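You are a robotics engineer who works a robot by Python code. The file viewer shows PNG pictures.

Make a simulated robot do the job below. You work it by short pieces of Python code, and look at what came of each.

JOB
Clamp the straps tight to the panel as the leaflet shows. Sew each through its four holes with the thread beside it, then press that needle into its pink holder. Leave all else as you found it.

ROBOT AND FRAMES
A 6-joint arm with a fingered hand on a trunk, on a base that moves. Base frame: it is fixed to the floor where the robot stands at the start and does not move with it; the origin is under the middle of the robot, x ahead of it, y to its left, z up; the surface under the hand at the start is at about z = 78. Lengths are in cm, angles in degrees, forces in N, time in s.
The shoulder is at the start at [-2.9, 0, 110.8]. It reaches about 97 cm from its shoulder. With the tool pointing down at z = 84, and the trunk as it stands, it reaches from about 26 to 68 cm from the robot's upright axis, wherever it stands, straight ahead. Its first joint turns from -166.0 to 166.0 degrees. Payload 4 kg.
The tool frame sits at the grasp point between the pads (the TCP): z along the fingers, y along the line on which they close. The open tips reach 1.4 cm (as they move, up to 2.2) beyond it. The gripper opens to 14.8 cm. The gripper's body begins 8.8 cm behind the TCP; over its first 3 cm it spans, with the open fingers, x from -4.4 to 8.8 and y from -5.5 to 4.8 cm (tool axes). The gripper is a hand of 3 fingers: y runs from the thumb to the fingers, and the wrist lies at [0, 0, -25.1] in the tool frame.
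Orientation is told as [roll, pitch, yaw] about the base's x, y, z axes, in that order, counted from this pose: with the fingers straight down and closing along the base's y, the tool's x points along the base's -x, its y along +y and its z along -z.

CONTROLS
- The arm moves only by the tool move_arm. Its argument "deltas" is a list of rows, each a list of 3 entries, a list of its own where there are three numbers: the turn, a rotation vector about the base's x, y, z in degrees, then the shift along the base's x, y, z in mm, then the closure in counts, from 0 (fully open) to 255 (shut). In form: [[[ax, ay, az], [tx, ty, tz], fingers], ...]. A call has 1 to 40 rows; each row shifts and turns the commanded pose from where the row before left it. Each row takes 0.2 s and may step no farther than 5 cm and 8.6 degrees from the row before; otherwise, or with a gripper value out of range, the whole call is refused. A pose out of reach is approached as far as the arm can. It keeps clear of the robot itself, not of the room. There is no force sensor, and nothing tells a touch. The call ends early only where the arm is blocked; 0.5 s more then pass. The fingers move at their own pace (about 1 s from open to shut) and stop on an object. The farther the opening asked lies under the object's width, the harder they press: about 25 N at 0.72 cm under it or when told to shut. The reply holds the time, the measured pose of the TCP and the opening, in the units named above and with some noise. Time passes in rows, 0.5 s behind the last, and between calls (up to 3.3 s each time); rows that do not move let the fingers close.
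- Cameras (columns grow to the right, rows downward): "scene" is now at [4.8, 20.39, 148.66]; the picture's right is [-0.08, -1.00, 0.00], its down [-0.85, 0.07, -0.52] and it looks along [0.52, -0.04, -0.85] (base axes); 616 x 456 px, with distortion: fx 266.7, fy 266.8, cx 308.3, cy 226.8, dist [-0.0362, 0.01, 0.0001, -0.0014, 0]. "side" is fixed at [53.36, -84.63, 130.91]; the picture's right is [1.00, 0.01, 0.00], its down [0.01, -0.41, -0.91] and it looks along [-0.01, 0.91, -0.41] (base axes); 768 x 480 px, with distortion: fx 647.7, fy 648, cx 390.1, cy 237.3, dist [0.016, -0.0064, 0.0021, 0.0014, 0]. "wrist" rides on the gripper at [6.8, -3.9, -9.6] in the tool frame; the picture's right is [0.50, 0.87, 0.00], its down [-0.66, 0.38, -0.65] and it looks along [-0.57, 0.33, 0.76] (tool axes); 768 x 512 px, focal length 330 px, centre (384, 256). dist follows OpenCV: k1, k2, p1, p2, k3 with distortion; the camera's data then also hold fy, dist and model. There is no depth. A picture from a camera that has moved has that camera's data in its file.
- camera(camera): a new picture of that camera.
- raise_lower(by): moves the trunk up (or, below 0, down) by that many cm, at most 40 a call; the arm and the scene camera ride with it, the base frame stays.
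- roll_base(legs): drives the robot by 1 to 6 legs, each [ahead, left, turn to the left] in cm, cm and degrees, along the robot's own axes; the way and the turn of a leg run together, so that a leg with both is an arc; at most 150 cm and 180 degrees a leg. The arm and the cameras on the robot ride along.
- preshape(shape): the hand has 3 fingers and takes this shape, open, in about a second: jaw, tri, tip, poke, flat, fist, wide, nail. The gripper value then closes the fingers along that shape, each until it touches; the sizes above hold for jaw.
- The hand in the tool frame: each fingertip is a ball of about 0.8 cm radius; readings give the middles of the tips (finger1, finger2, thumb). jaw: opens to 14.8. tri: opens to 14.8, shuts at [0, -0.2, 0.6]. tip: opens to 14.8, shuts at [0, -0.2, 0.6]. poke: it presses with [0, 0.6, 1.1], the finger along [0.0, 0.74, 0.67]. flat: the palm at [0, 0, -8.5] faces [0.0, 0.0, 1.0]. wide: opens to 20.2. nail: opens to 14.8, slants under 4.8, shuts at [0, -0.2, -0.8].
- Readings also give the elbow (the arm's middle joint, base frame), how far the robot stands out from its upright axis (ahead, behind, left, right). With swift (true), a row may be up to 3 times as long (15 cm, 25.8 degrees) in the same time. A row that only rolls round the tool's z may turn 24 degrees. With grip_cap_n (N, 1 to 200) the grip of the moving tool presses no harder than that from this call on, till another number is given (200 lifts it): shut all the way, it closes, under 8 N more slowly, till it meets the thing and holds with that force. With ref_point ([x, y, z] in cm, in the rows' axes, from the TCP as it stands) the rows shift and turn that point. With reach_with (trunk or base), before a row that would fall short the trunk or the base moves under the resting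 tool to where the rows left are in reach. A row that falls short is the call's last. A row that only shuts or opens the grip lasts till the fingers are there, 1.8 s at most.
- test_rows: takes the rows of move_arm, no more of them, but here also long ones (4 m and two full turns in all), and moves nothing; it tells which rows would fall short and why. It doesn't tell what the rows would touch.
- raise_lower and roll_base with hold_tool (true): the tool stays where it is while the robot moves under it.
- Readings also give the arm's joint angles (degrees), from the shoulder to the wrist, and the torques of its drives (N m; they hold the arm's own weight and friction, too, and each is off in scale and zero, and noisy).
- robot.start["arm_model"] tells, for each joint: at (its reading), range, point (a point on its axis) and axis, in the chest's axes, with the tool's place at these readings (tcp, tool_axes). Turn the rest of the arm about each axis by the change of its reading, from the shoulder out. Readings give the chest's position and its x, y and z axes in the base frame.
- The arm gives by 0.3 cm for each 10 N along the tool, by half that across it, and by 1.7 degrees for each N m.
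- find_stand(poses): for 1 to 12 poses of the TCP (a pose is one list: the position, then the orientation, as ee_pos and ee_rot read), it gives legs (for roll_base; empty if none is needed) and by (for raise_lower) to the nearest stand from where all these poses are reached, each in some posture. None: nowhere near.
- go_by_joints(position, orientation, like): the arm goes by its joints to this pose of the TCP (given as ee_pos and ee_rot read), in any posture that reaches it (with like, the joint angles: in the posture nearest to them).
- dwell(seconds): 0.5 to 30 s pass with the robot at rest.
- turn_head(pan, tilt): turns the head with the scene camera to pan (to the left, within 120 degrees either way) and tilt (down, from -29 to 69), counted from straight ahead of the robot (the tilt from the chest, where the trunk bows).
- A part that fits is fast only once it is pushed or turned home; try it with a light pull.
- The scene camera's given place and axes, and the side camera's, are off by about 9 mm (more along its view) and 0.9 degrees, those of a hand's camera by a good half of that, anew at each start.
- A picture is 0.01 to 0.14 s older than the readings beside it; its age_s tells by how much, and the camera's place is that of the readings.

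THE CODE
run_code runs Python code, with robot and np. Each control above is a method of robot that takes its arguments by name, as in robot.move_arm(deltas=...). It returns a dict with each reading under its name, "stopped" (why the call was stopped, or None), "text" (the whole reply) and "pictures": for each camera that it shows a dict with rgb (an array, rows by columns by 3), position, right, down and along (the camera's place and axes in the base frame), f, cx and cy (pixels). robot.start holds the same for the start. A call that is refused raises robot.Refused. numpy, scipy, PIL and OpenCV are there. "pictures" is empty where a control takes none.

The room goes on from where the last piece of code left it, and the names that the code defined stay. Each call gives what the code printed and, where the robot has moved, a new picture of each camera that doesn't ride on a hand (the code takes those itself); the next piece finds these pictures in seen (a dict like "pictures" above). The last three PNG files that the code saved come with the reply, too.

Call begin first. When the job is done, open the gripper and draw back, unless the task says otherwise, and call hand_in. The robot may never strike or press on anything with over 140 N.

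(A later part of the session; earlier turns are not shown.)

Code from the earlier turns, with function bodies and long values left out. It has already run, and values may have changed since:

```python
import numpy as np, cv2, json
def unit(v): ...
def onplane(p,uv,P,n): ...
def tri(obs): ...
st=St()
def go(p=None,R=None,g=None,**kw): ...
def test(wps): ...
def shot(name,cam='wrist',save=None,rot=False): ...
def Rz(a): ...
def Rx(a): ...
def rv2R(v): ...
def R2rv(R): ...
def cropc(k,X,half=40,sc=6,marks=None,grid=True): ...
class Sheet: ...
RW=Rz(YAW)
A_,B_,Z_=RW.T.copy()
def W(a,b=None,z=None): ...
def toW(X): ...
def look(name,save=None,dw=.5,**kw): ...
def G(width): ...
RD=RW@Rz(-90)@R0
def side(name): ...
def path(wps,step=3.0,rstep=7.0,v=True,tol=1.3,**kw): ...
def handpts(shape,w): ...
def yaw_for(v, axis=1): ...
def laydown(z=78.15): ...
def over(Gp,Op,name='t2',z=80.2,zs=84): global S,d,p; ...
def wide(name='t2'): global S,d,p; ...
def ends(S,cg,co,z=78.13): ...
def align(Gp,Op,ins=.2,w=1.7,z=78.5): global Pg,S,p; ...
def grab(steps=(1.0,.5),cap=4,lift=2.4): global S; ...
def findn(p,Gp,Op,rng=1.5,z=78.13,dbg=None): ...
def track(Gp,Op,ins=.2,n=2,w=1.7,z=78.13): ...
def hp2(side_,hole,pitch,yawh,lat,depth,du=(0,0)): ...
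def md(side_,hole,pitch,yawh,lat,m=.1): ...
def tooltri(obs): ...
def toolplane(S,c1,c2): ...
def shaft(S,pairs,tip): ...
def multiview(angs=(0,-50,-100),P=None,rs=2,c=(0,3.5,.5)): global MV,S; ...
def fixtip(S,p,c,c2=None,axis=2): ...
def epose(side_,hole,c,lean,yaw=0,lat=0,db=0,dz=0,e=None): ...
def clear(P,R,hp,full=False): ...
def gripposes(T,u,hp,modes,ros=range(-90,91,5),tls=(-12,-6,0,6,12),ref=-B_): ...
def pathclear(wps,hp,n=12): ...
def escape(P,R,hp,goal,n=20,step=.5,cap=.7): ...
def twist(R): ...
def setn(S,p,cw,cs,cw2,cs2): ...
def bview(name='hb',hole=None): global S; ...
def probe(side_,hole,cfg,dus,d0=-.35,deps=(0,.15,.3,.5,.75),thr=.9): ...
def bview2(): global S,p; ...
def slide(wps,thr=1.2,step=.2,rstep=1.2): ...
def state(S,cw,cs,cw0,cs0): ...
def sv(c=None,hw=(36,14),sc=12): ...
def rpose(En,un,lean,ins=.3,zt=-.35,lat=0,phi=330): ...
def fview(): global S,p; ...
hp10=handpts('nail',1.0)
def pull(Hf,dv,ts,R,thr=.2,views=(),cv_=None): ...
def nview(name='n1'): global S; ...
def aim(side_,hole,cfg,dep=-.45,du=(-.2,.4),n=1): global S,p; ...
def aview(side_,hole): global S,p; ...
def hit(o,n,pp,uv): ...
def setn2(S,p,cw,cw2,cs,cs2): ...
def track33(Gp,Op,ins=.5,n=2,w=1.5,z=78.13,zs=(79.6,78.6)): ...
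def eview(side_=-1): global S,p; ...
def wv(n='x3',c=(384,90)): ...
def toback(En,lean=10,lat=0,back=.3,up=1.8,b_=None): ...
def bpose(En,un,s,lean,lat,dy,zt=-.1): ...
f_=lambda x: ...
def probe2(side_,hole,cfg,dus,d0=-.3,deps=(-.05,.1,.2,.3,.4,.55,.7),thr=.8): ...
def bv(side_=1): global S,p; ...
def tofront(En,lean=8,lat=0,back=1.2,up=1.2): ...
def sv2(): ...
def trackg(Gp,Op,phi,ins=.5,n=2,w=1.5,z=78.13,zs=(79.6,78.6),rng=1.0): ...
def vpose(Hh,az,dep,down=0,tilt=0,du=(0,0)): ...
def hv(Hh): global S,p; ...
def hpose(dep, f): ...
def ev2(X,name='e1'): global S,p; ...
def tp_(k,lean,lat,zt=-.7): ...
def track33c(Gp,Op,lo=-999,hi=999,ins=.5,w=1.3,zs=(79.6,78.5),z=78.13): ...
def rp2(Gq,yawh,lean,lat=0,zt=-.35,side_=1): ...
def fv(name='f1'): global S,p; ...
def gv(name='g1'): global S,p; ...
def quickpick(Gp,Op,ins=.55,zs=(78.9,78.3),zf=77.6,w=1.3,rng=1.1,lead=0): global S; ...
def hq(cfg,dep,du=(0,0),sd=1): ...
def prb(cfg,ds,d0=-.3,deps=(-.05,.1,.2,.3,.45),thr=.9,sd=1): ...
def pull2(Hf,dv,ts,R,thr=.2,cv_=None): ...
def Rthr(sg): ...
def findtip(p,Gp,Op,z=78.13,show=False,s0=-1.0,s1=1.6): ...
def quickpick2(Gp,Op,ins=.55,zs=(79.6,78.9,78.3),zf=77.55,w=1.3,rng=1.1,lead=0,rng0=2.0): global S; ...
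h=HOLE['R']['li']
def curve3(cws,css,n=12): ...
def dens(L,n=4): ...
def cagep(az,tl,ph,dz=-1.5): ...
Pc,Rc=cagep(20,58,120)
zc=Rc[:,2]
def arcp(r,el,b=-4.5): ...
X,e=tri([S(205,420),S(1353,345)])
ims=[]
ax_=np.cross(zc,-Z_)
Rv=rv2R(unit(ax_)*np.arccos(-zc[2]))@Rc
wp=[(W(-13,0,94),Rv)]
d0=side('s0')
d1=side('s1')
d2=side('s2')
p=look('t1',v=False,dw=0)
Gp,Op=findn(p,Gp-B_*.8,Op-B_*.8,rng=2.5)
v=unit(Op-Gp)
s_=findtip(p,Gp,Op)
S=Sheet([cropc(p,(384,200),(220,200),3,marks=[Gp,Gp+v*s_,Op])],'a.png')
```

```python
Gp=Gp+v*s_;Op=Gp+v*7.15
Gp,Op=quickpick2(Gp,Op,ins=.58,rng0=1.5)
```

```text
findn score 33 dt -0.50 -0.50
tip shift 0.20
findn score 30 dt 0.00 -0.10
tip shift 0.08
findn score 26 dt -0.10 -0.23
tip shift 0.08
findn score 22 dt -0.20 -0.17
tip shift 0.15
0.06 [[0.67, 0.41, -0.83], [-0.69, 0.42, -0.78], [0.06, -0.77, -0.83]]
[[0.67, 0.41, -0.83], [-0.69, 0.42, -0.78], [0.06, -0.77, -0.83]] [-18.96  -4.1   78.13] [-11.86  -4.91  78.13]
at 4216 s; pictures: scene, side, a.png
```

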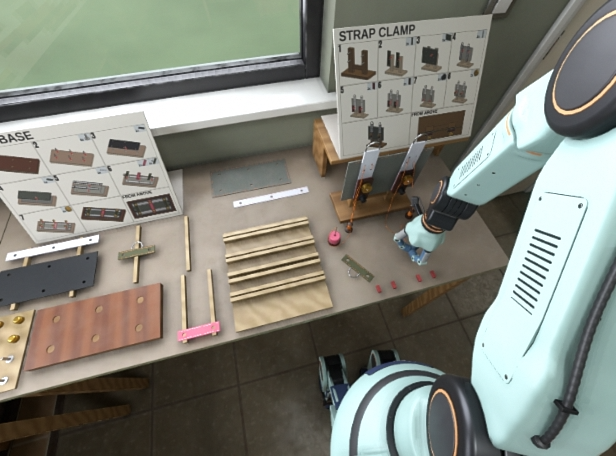

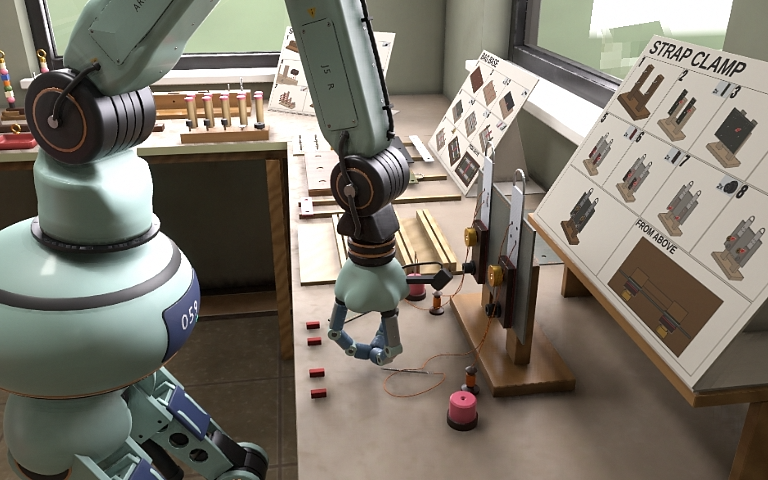

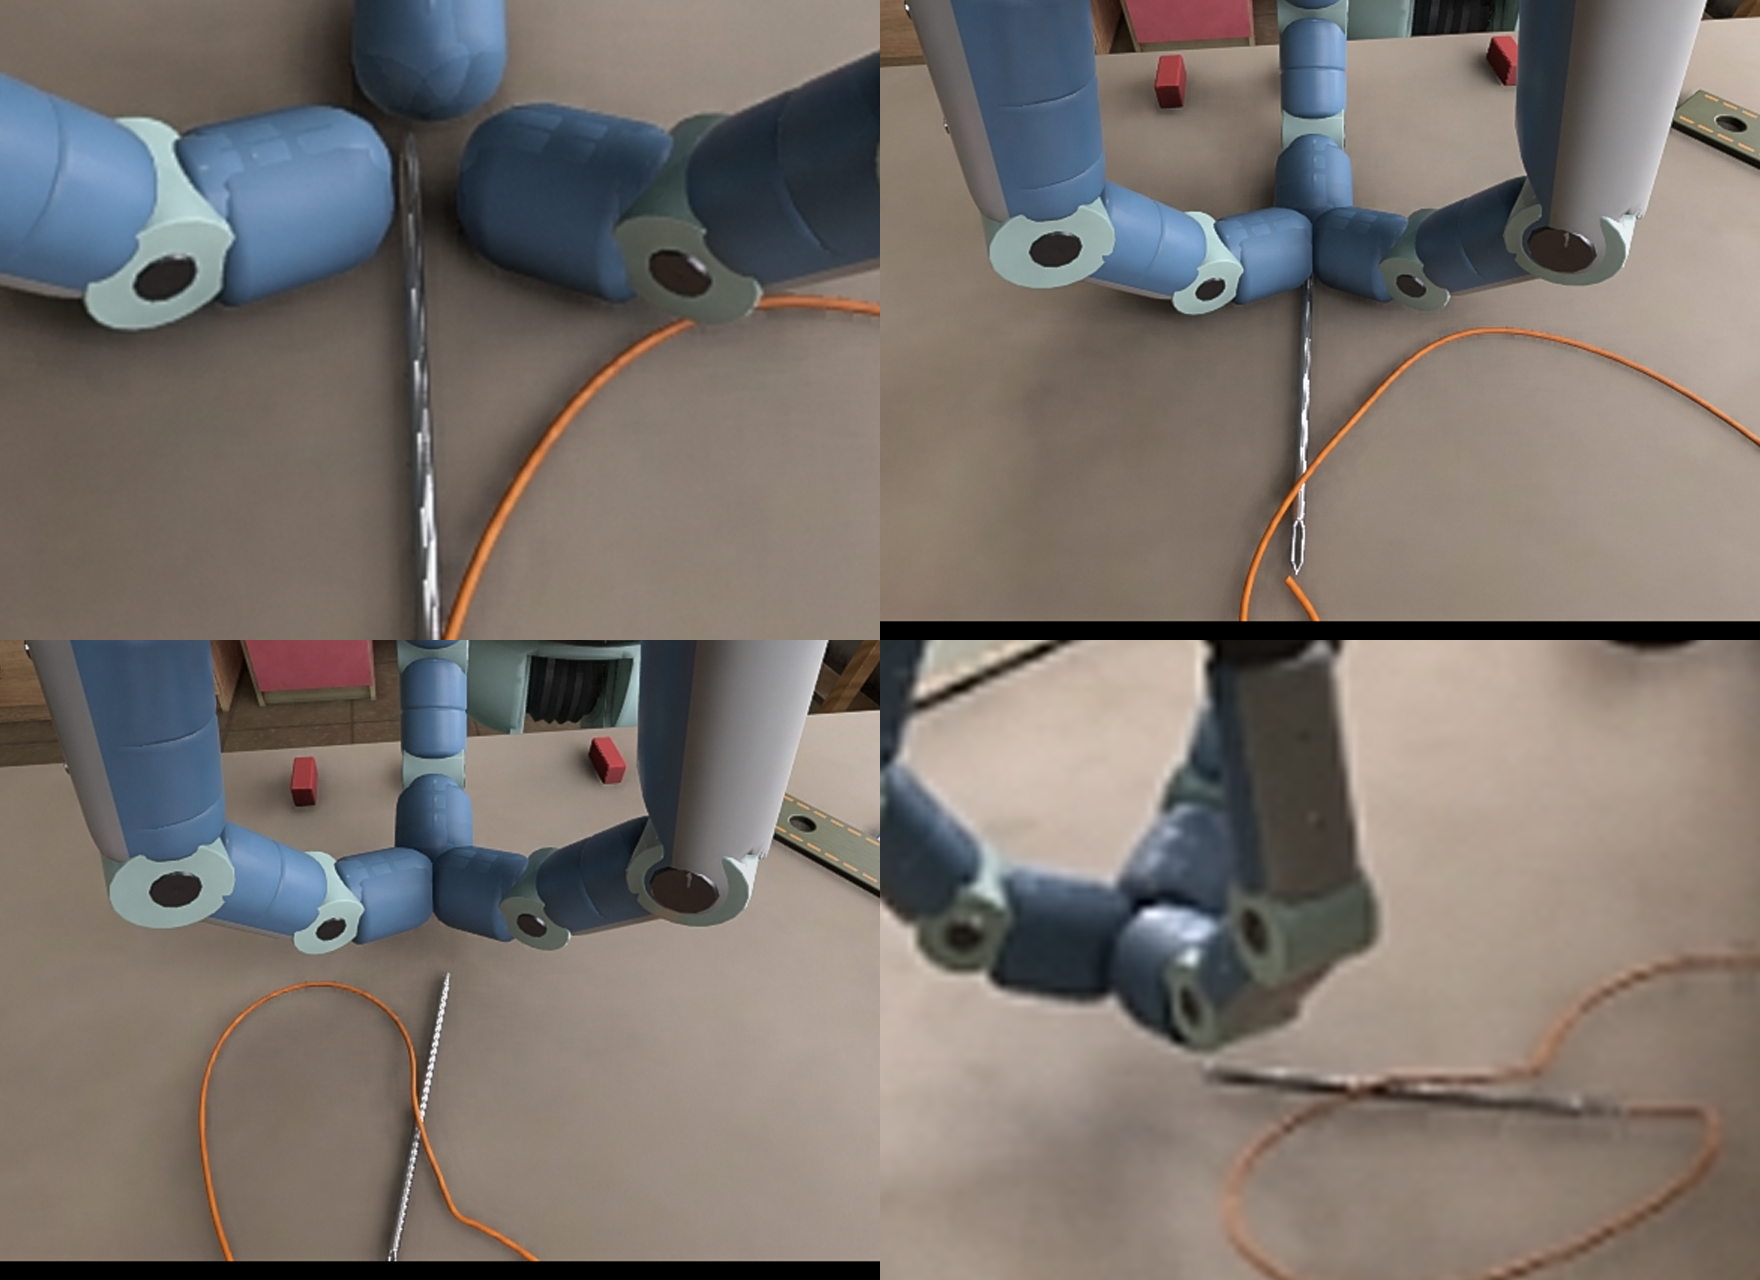

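```python
p=look('t1',v=False,dw=0);d=side('s')
S=Sheet([cropc(p,(384,128),(176,128),2.5),cropc(d,W(-14,-5,78),(55,40),8)],'a.png')
```

```text
at 4220 s; pictures: a.png
```

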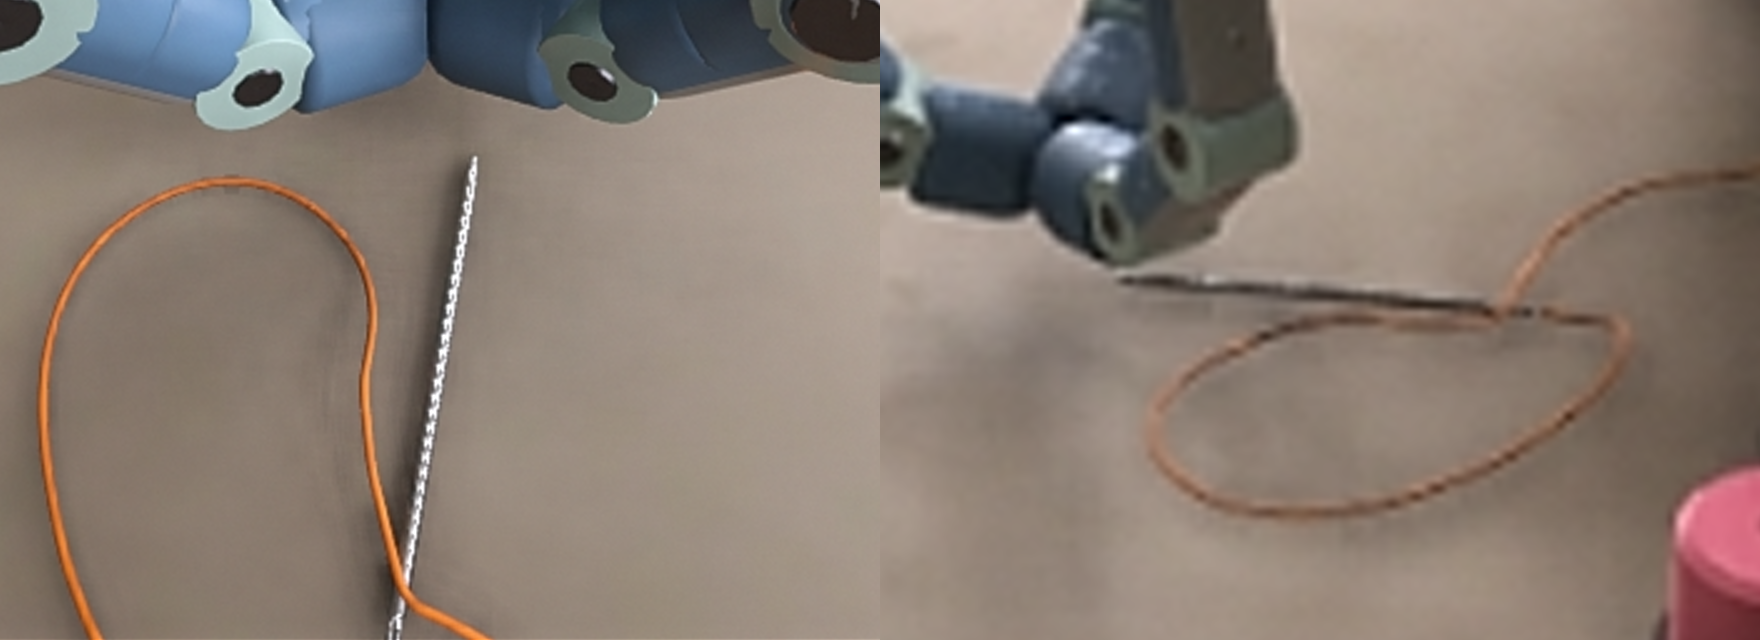

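```python
Gp,Op=ends(S,(475,157),(395,630));v=unit(Op-Gp);Op=Gp+v*7.15
go(g=G(1.3),v=False)
Gp,Op=quickpick2(Gp,Op,ins=.52,rng0=1.5,zf=77.5,lead=.5)
```

```text
grip end [-17.27  -3.34  78.13] other [-11.05  -5.22  78.13] len 6.5
findn score 36 dt 0.07 -0.10
tip shift -0.22
findn score 32 dt 0.00 -0.03
tip shift -0.05
findn score 30 dt 0.03 -0.03
tip shift 0.00
findn score 24 dt 0.00 0.03
tip shift -0.02
0.19 [[0.75, 0.43, -0.87], [-0.86, 0.41, -0.85], [0.02, -0.72, -0.93]]
[[0.67, 0.32, -0.78], [-0.61, 0.39, -0.92], [-0.01, -0.77, -0.84]] [-17.53  -3.15  78.13] [-10.75  -5.44  78.13]
at 4233 s; pictures: scene, side, a.png
```

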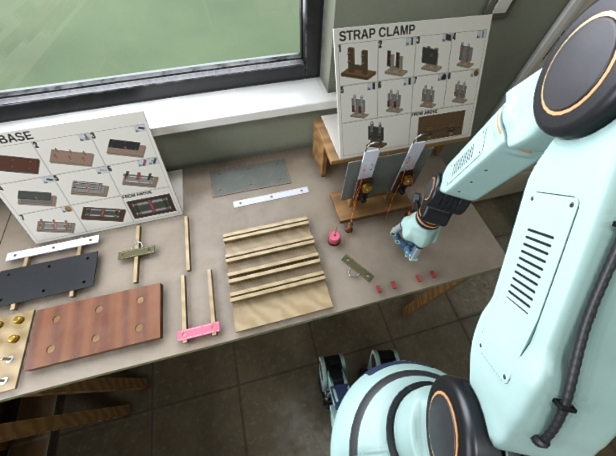

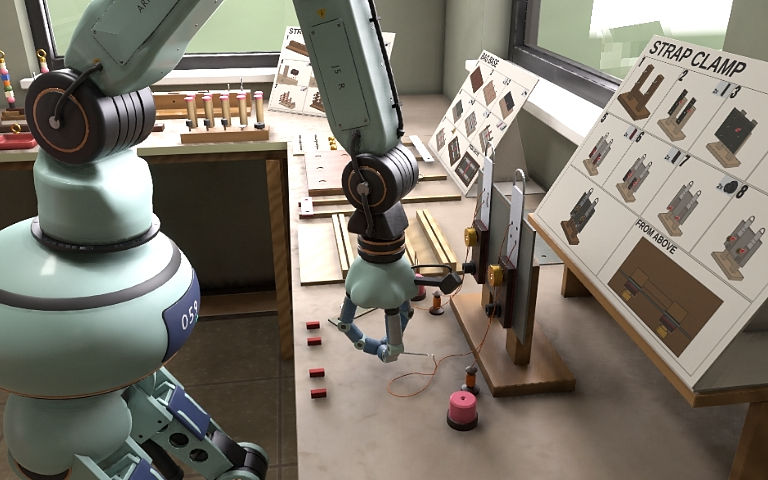

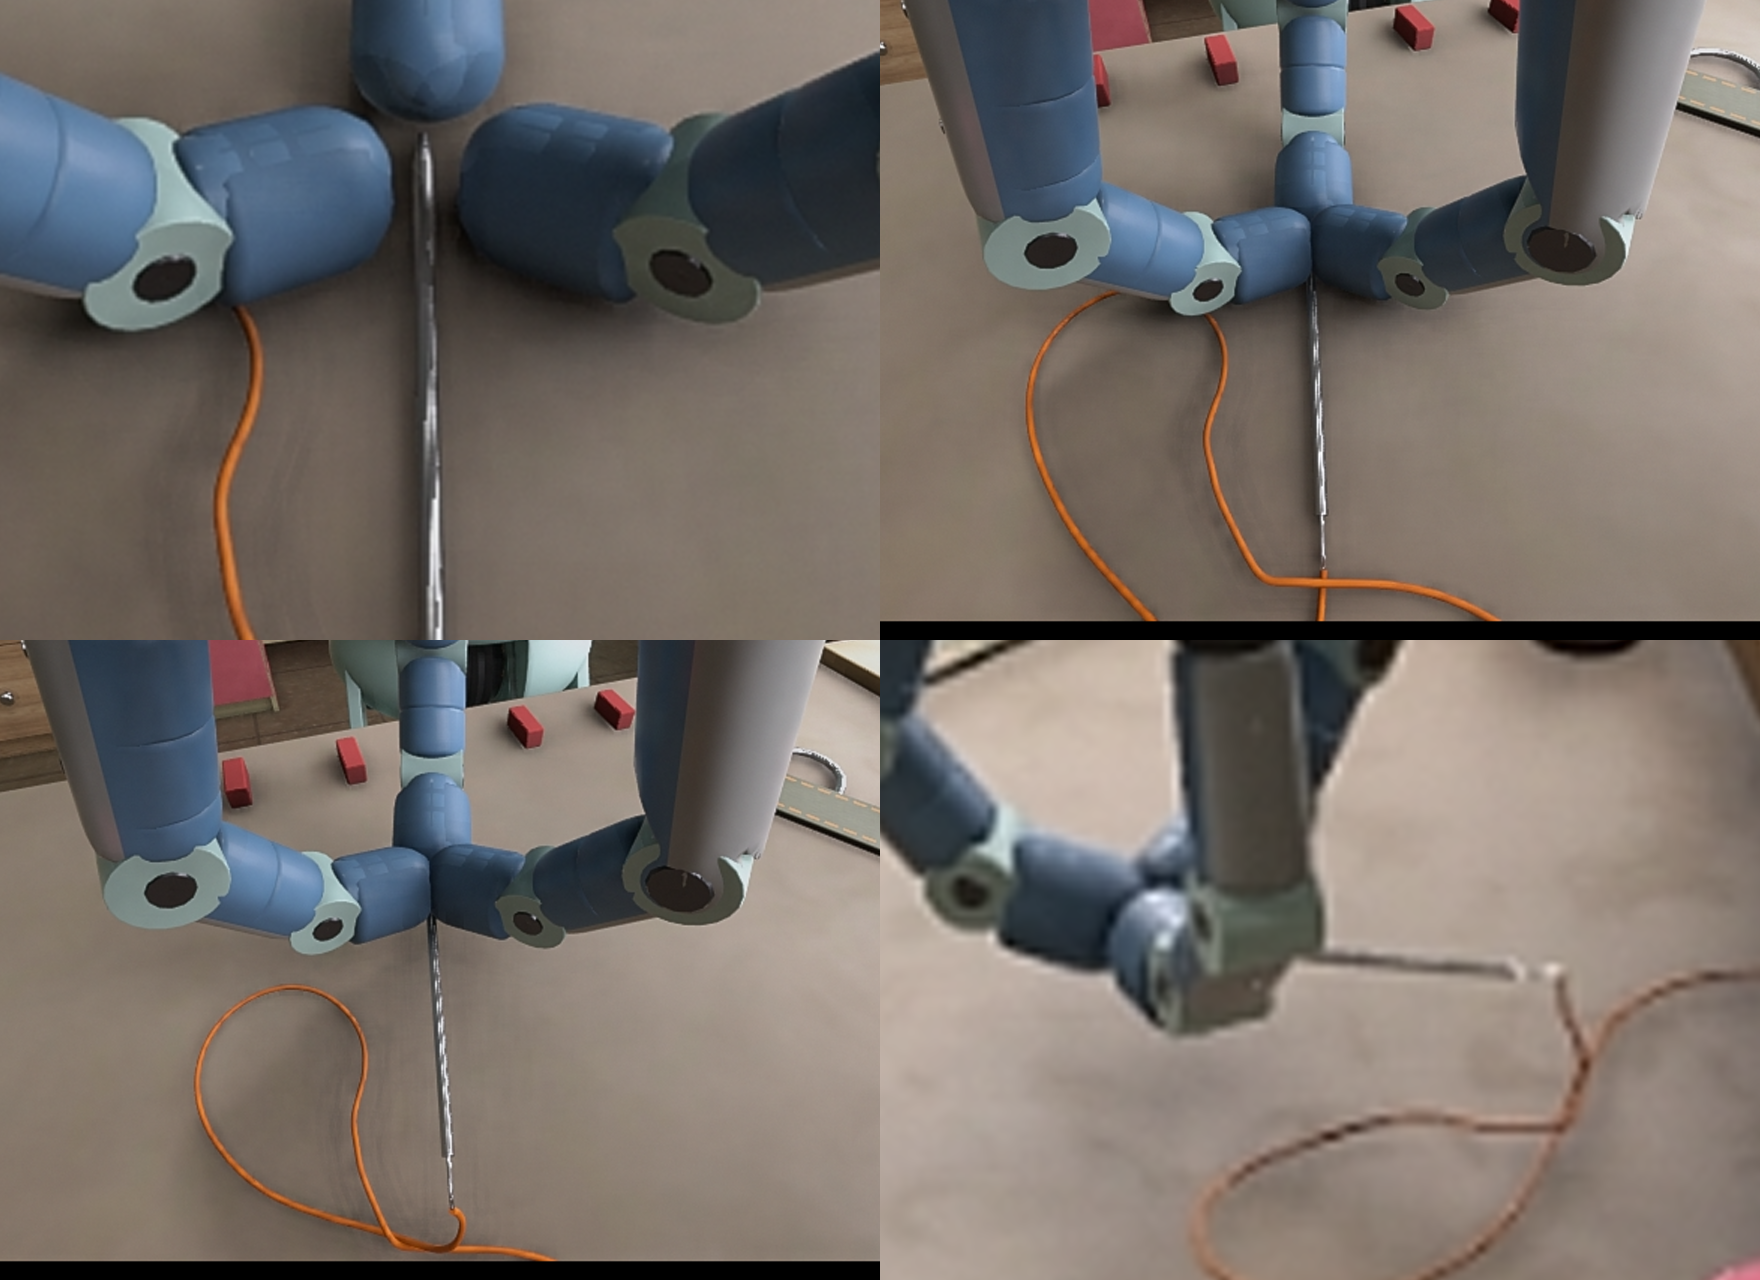

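```python
path([(W(-18,-3,90),st.R),(W(-22,-8,108),Rz(-116)@RD)],step=1.2,rstep=4,v=False)
d=side('s');ps=shot('sc','scene')
S=Sheet([cropc(d,W(-9,-5,94),(88,110),5),cropc(ps,W(-9,-5,94),(55,68.75),8)],'a.png')
```

```text
at 4238 s; pictures: scene, side, a.png
```

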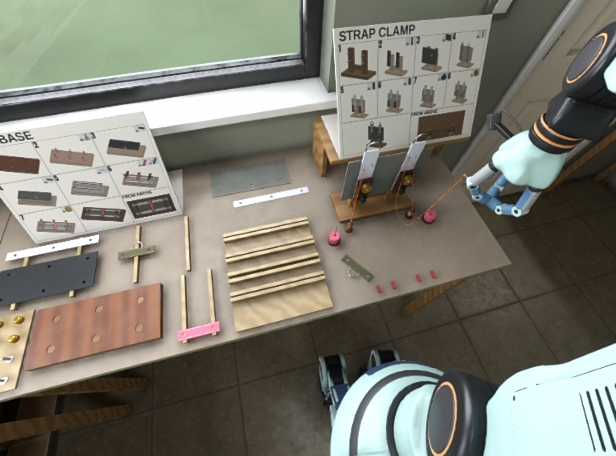

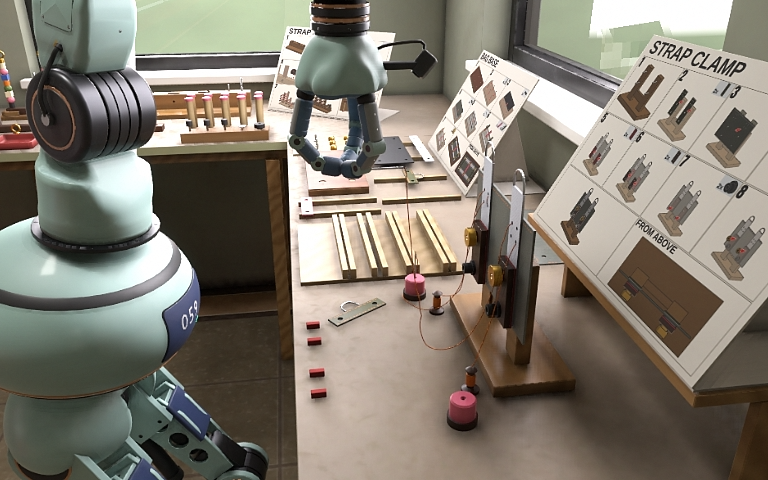

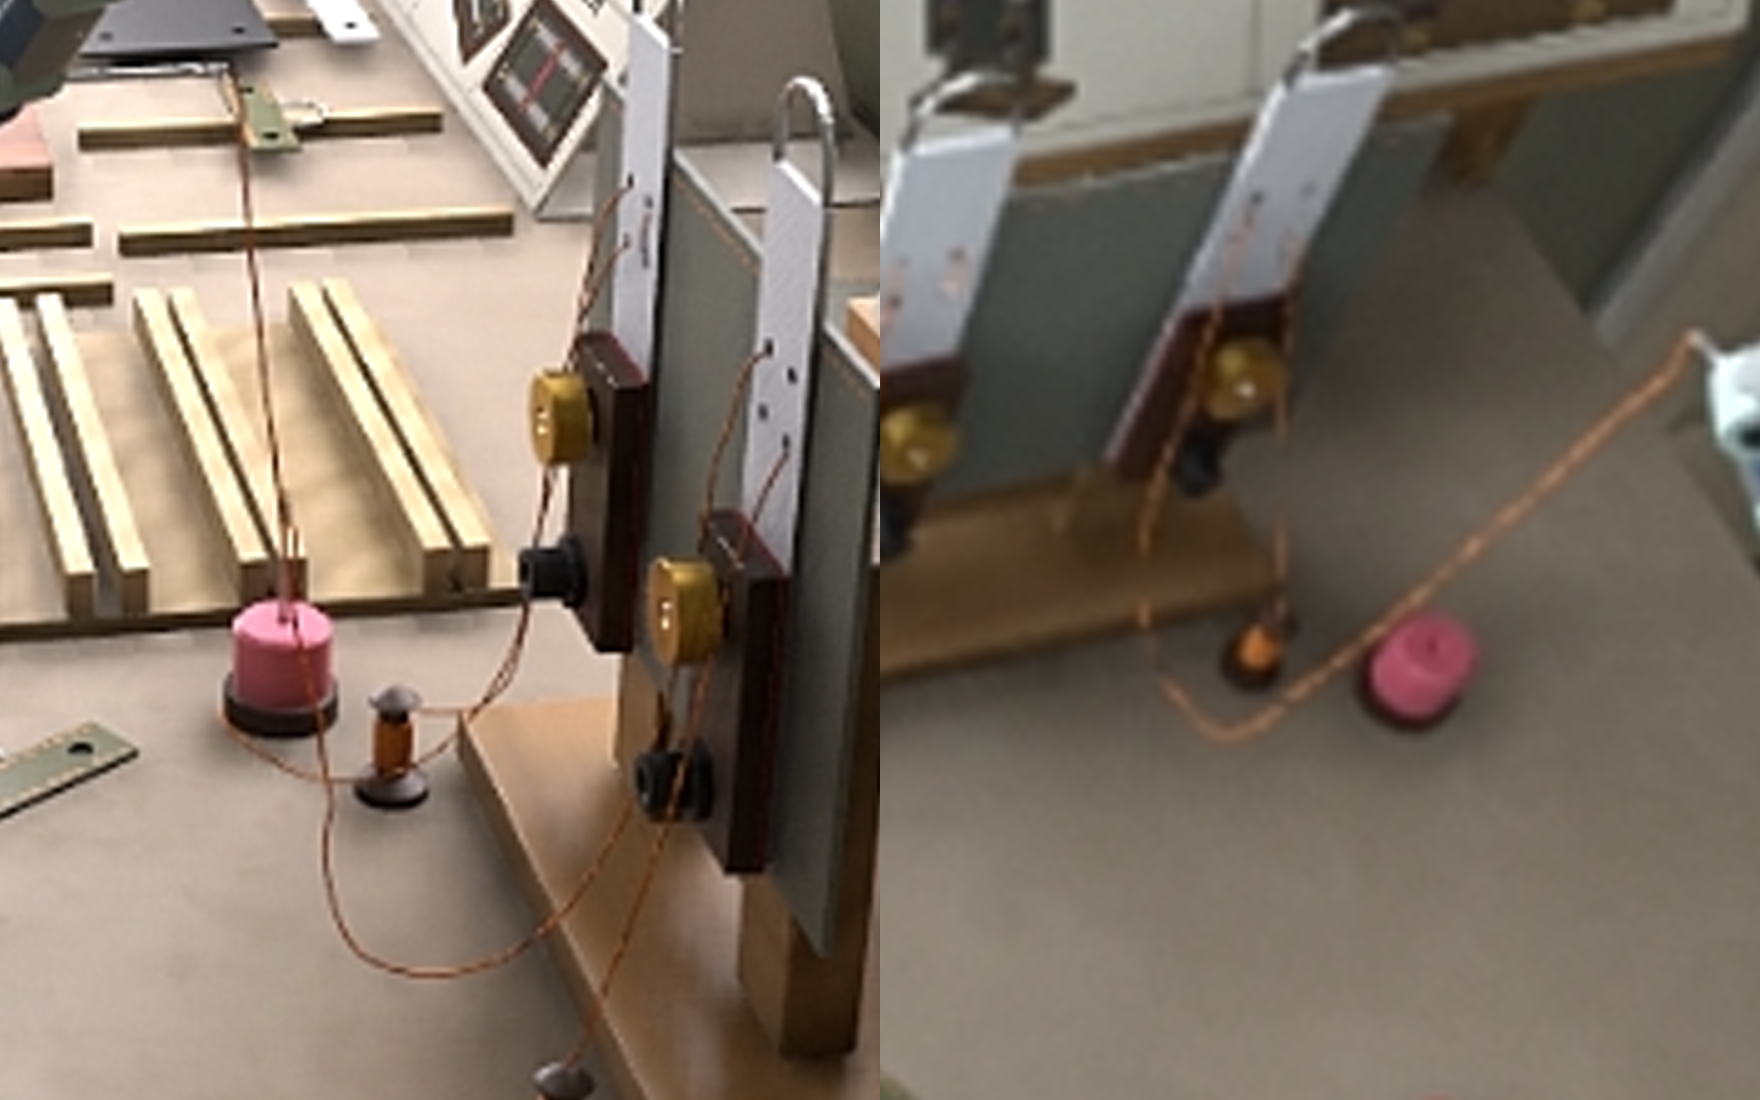

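```python
path([(W(-18,-3,101),st.R),(W(-14,-4.5,98),Rz(-116)@RD)],step=1.2,rstep=4,v=False)
p=nview()
```

```text
loc n 0 corr [0. 0. 0. 0. 0. 0.] tool W [-13.91  -4.45  97.93] vs cmd [ 0.09  0.05 -0.07] [ 0.08 -0.08  0.05]
at 4244 s; pictures: scene, side, a.png
```

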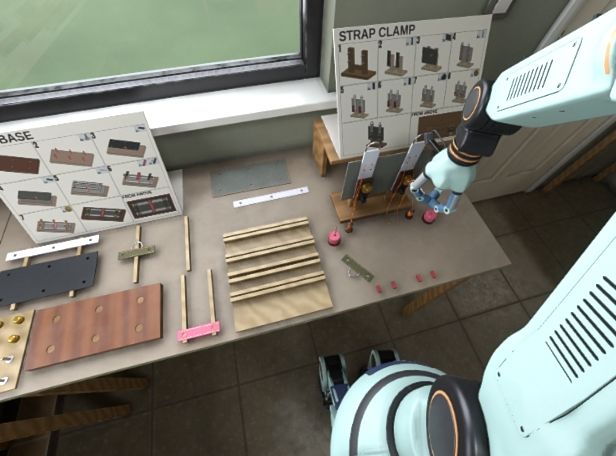

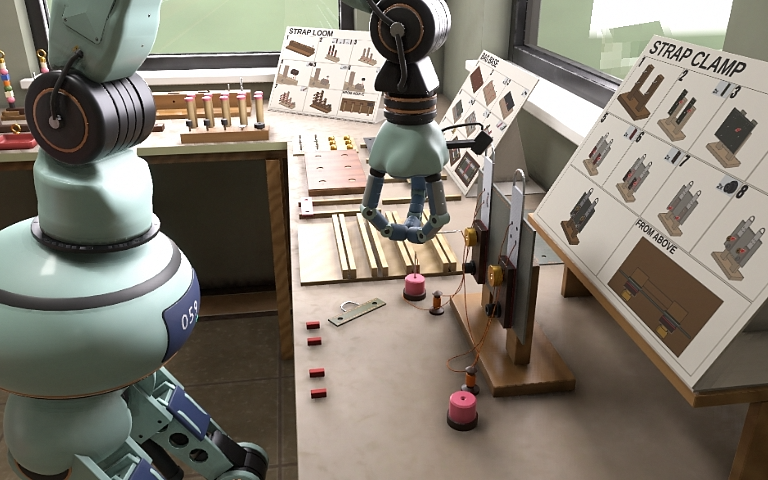

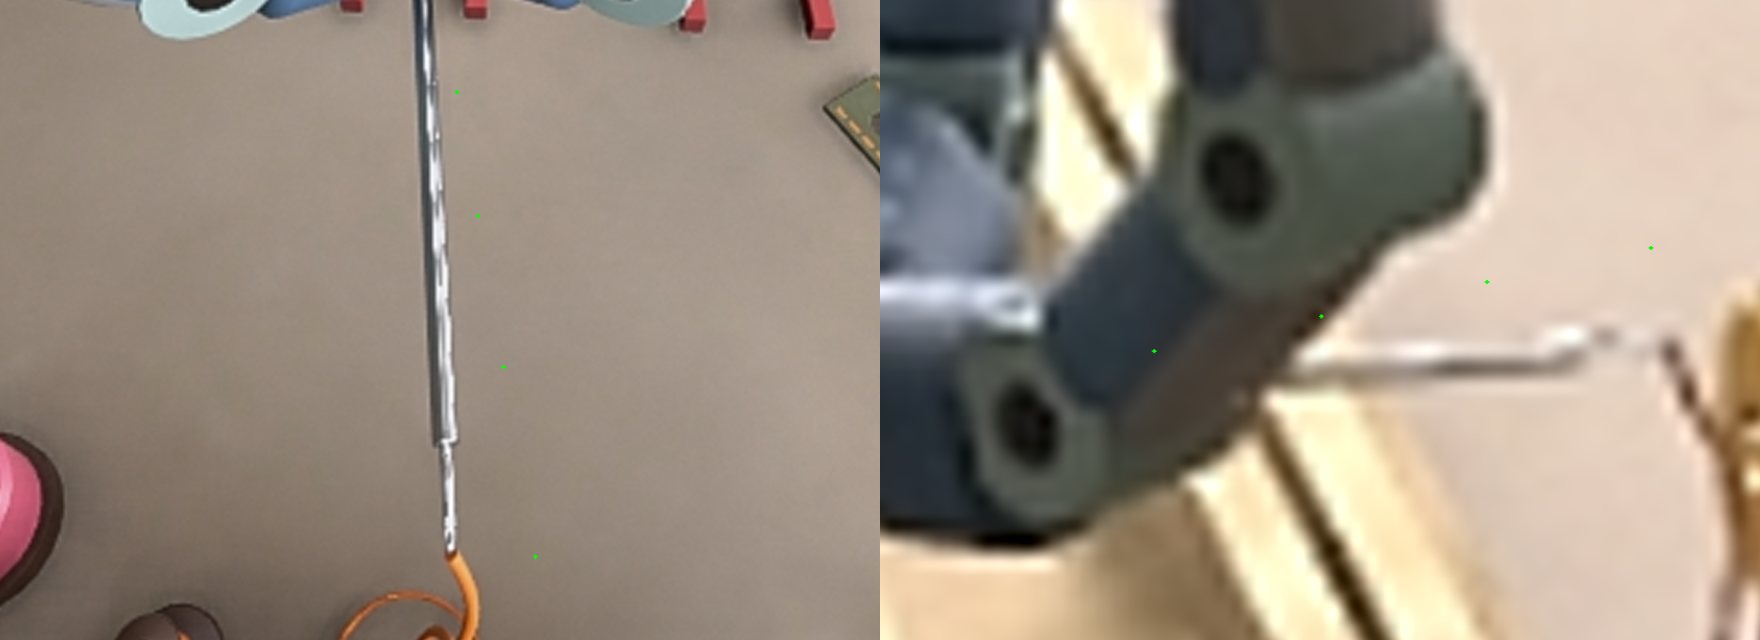

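```python
setn2(S,p,(451,553),(424,5),(1668,346),(1300,373))
cfg=(-3,0,18);print([float(round(clear(*hp2(-1,h,*cfg,dep),hp10),2)) for dep in (-3,-1.3,-.3,.5,1.5,2)])
off=RW@np.array([-.08,.28,-.03])
wp=[hq(cfg,-3,(-.14,.1),sd=-1),hq(cfg,-.6,(-.14,.1),sd=-1)]
print(pathclear(wp,hp10),test(wp))
path(wp,step=.7,rstep=3)
p=nview();print((p['TP']-p['cp'])@RW)
```

```text
lead [ 5.9  -3.7   0.09] [-6.98 -3.71 97.85] held [-0.1   0.17 -0.2 ] pitch up -2.3 dir -32.8
[1.87, 1.13, 1.06, 1.15, 1.52, 1.67]
[np.float64(1.6), np.float64(0.78)] every row is in reach
fingertips at the last pose, as now bent (base frame): [[60.8, -11.6, 97.8], [59.6, -11.1, 97.6], [60.6, -10.4, 97.4]]
t4247 pos [ 60.37 -11.28  96.7 ] rot [ 12.5  14.1 158.4] err [ 0.04  0.04 -0.22] [ 0.01 -0.03  0.24] w 0.0 q [5.4, 14.6, 0.0, 115.2, -27.0, 34.9, 129.1] 
loc n 0 corr [0. 0. 0. 0. 0. 0.] tool W [-8.26 -5.43 96.8 ] vs cmd [ 0.03  0.04 -0.12] [ 0.06 -0.04  0.19]
[ 0.03  0.04 -0.12]
at 4248 s; pictures: scene, side, a.png
```

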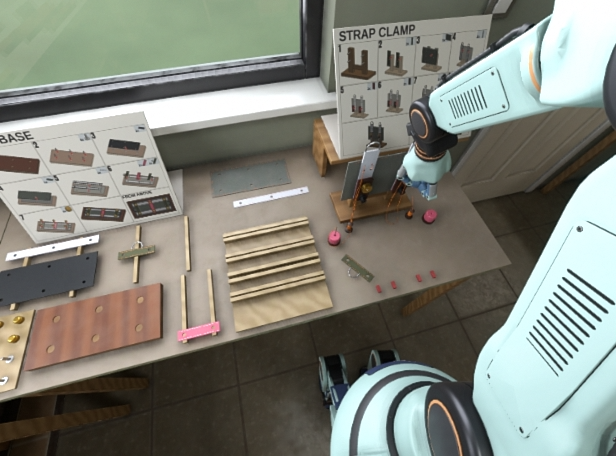

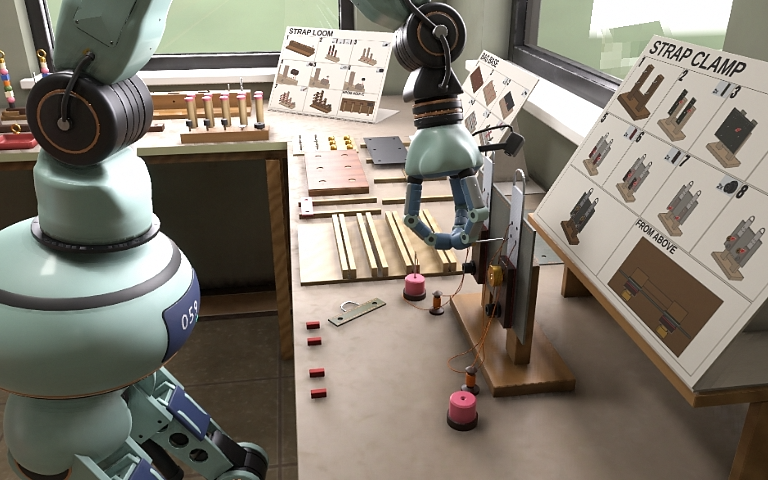

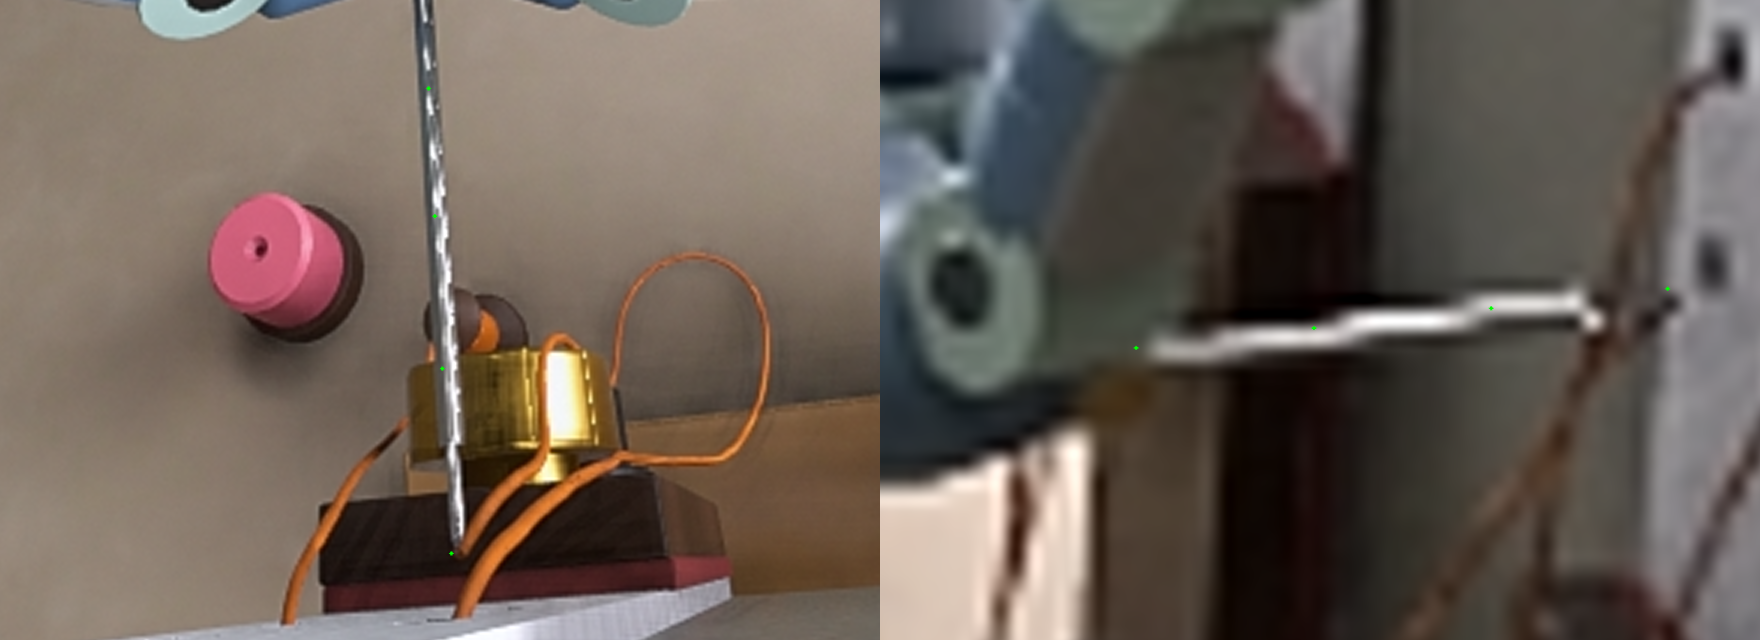

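```python
setn2(S,p,(459,553),(425,5),(1672,296),(1155,350))
Hm=onplane(*S(516,607),W(0,0,97.42),Z_);Hm2=onplane(*S(466,618),W(0,0,99.22),Z_);print(toW(Hm),toW(Hm2))
off=p['TP']-p['cp'];dub=toW(Hm)[1]-h[0]
go(*hq(cfg,-.3,(dub-.04,.08),sd=-1),step=.2,rstep=1.5,v=False)
eview(-1);print(p['nloc'],(p['TP']-p['cp'])@RW)
```

```text
lead [ 5.86 -3.76  0.16] [-1.31 -5.39 97.29] held [-0.1   0.17 -0.18] pitch up -2.8 dir -33.4
[-0.91 -4.91 97.42] [-0.9  -4.79 99.22]
lead [-1.13 -4.98 97.51]
0 [ 0.02 -0.   -0.07]
at 4249 s; pictures: scene, side, a.png
```

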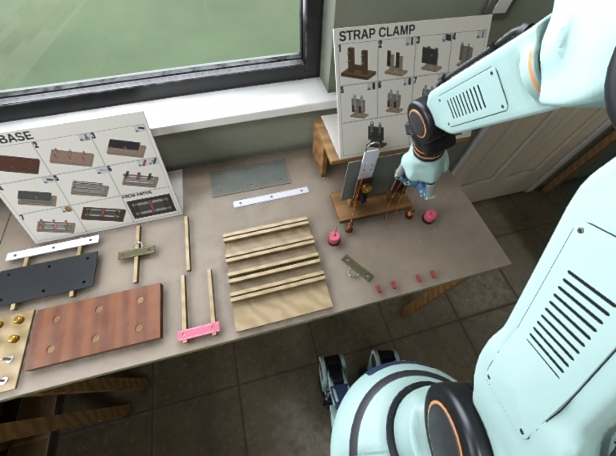

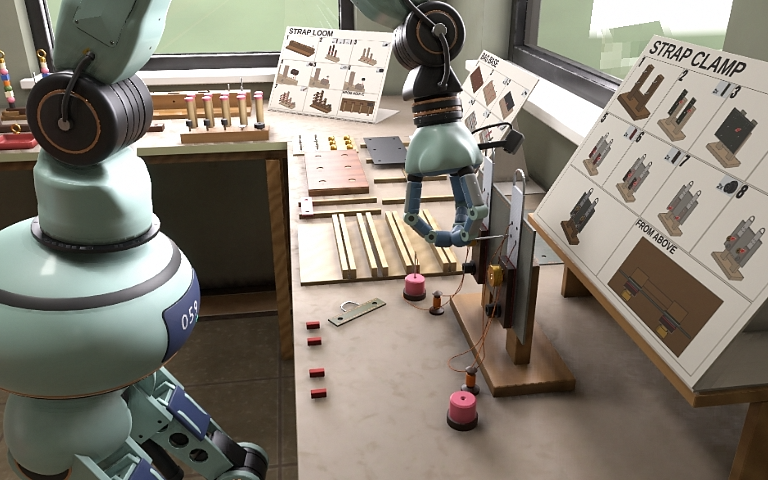

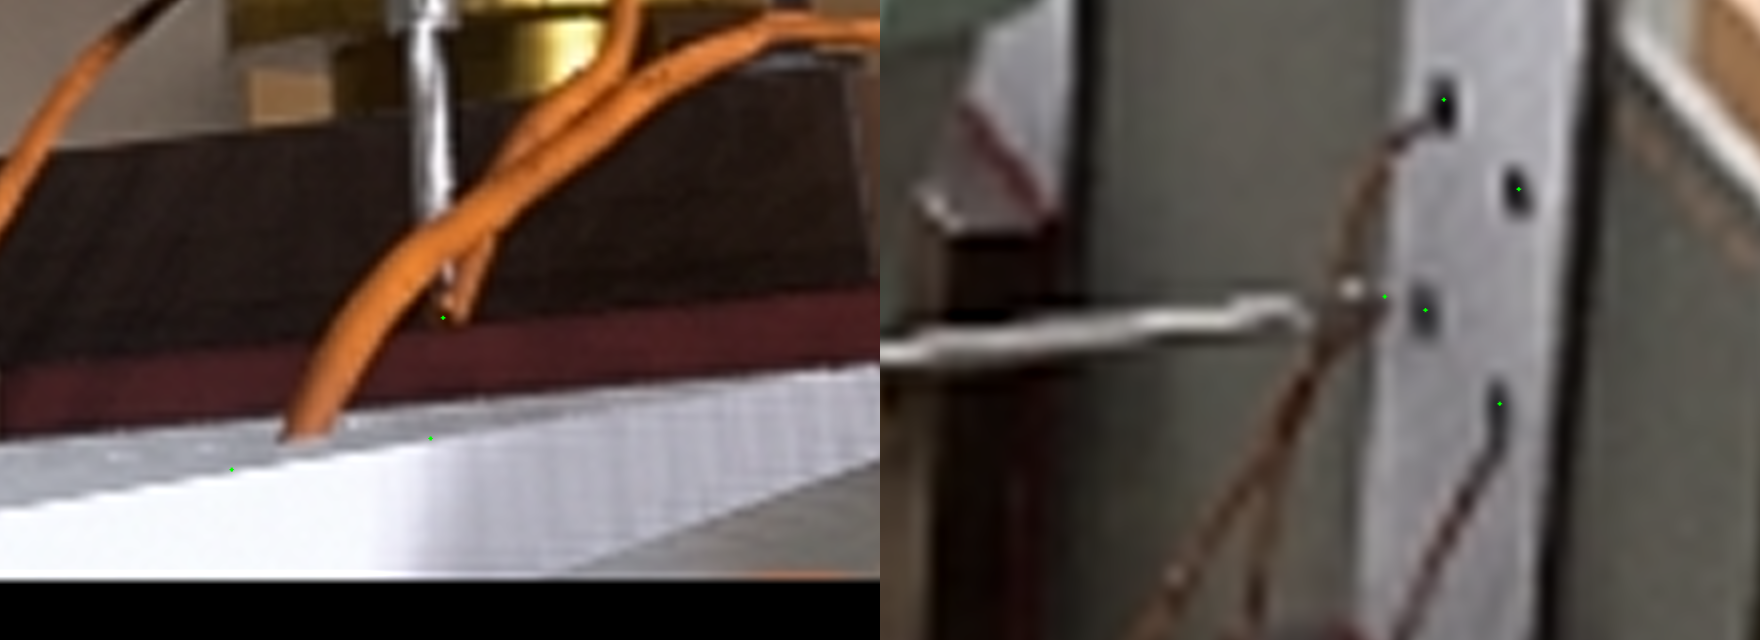

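```python
du=prb(cfg,[(dub-.04,-.01)],d0=-.3,deps=(-.1,0,.1,.2,.3,.45,.6),thr=.7,sd=-1)
eview(-1)
```

```text
du [ 0.13 -0.01] depth 0.1 F [0.3, 0.5, 1.0] [-0.05 -0.15 -0.03 -1.34  0.01 -0.24  0.03]
lead [-1.09 -4.95 97.44]
at 4254 s; pictures: scene, side, a.png
```

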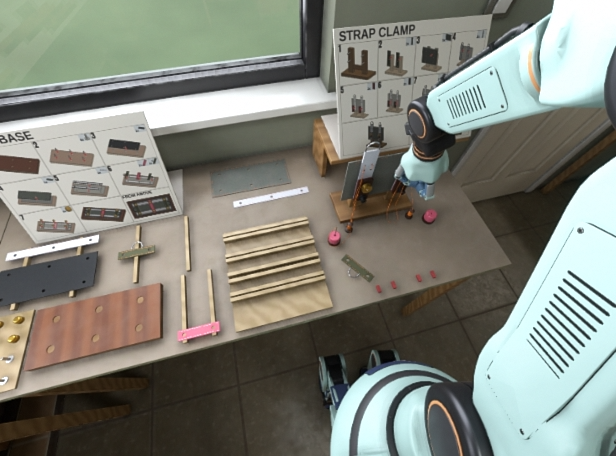

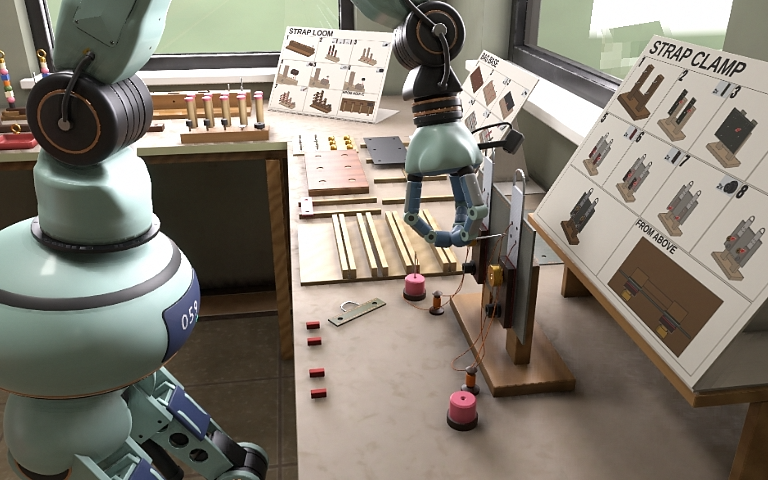

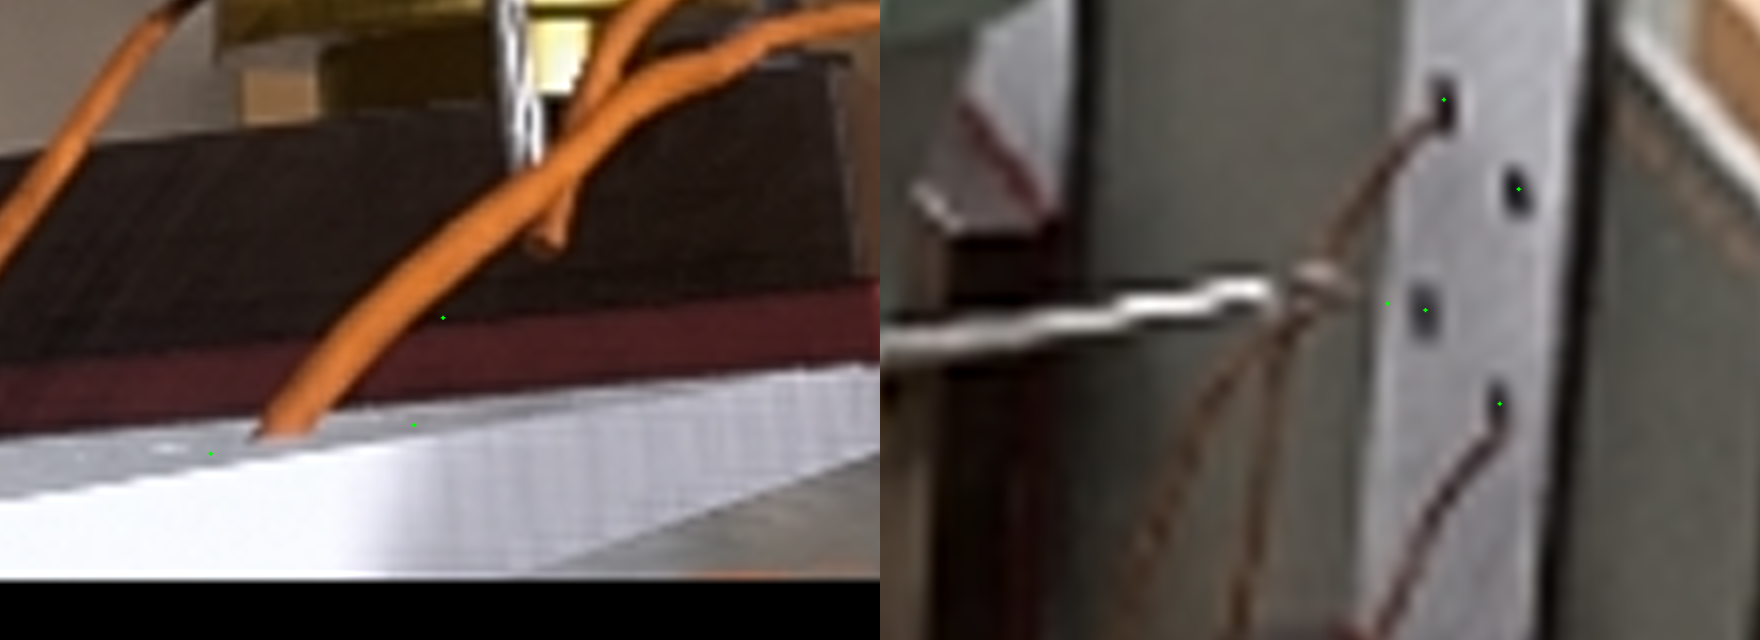

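```python
cfg=(-11,0,18);print([float(round(clear(*hp2(-1,h,*cfg,dep),hp10),2)) for dep in (-1.3,-.5,-.3,.5,1.5)])
go(*hq(cfg,-.45,(dub-.4,-.05),sd=-1),step=.25,rstep=1.5,v=False)
p=look('n1',v=False);d=side('s');print(st.last['fingertips'])
S=Sheet([cropc(p,(384,110),(146.67,106.67),3),cropc(d,W(-3,*h),(27.5,20),16),cropc(p,W(-1.1,*h),(44,32),10),cropc(d,W(-1.3,*h),(13.75,10),32)],'a.png',2)
```

```text
[1.7, 1.34, 1.27, 1.12, 1.18]
[[0.67, 0.32, -0.78], [-0.72, 0.29, -0.77], [-0.01, -0.77, -0.84]]
at 4257 s; pictures: scene, side, a.png
```

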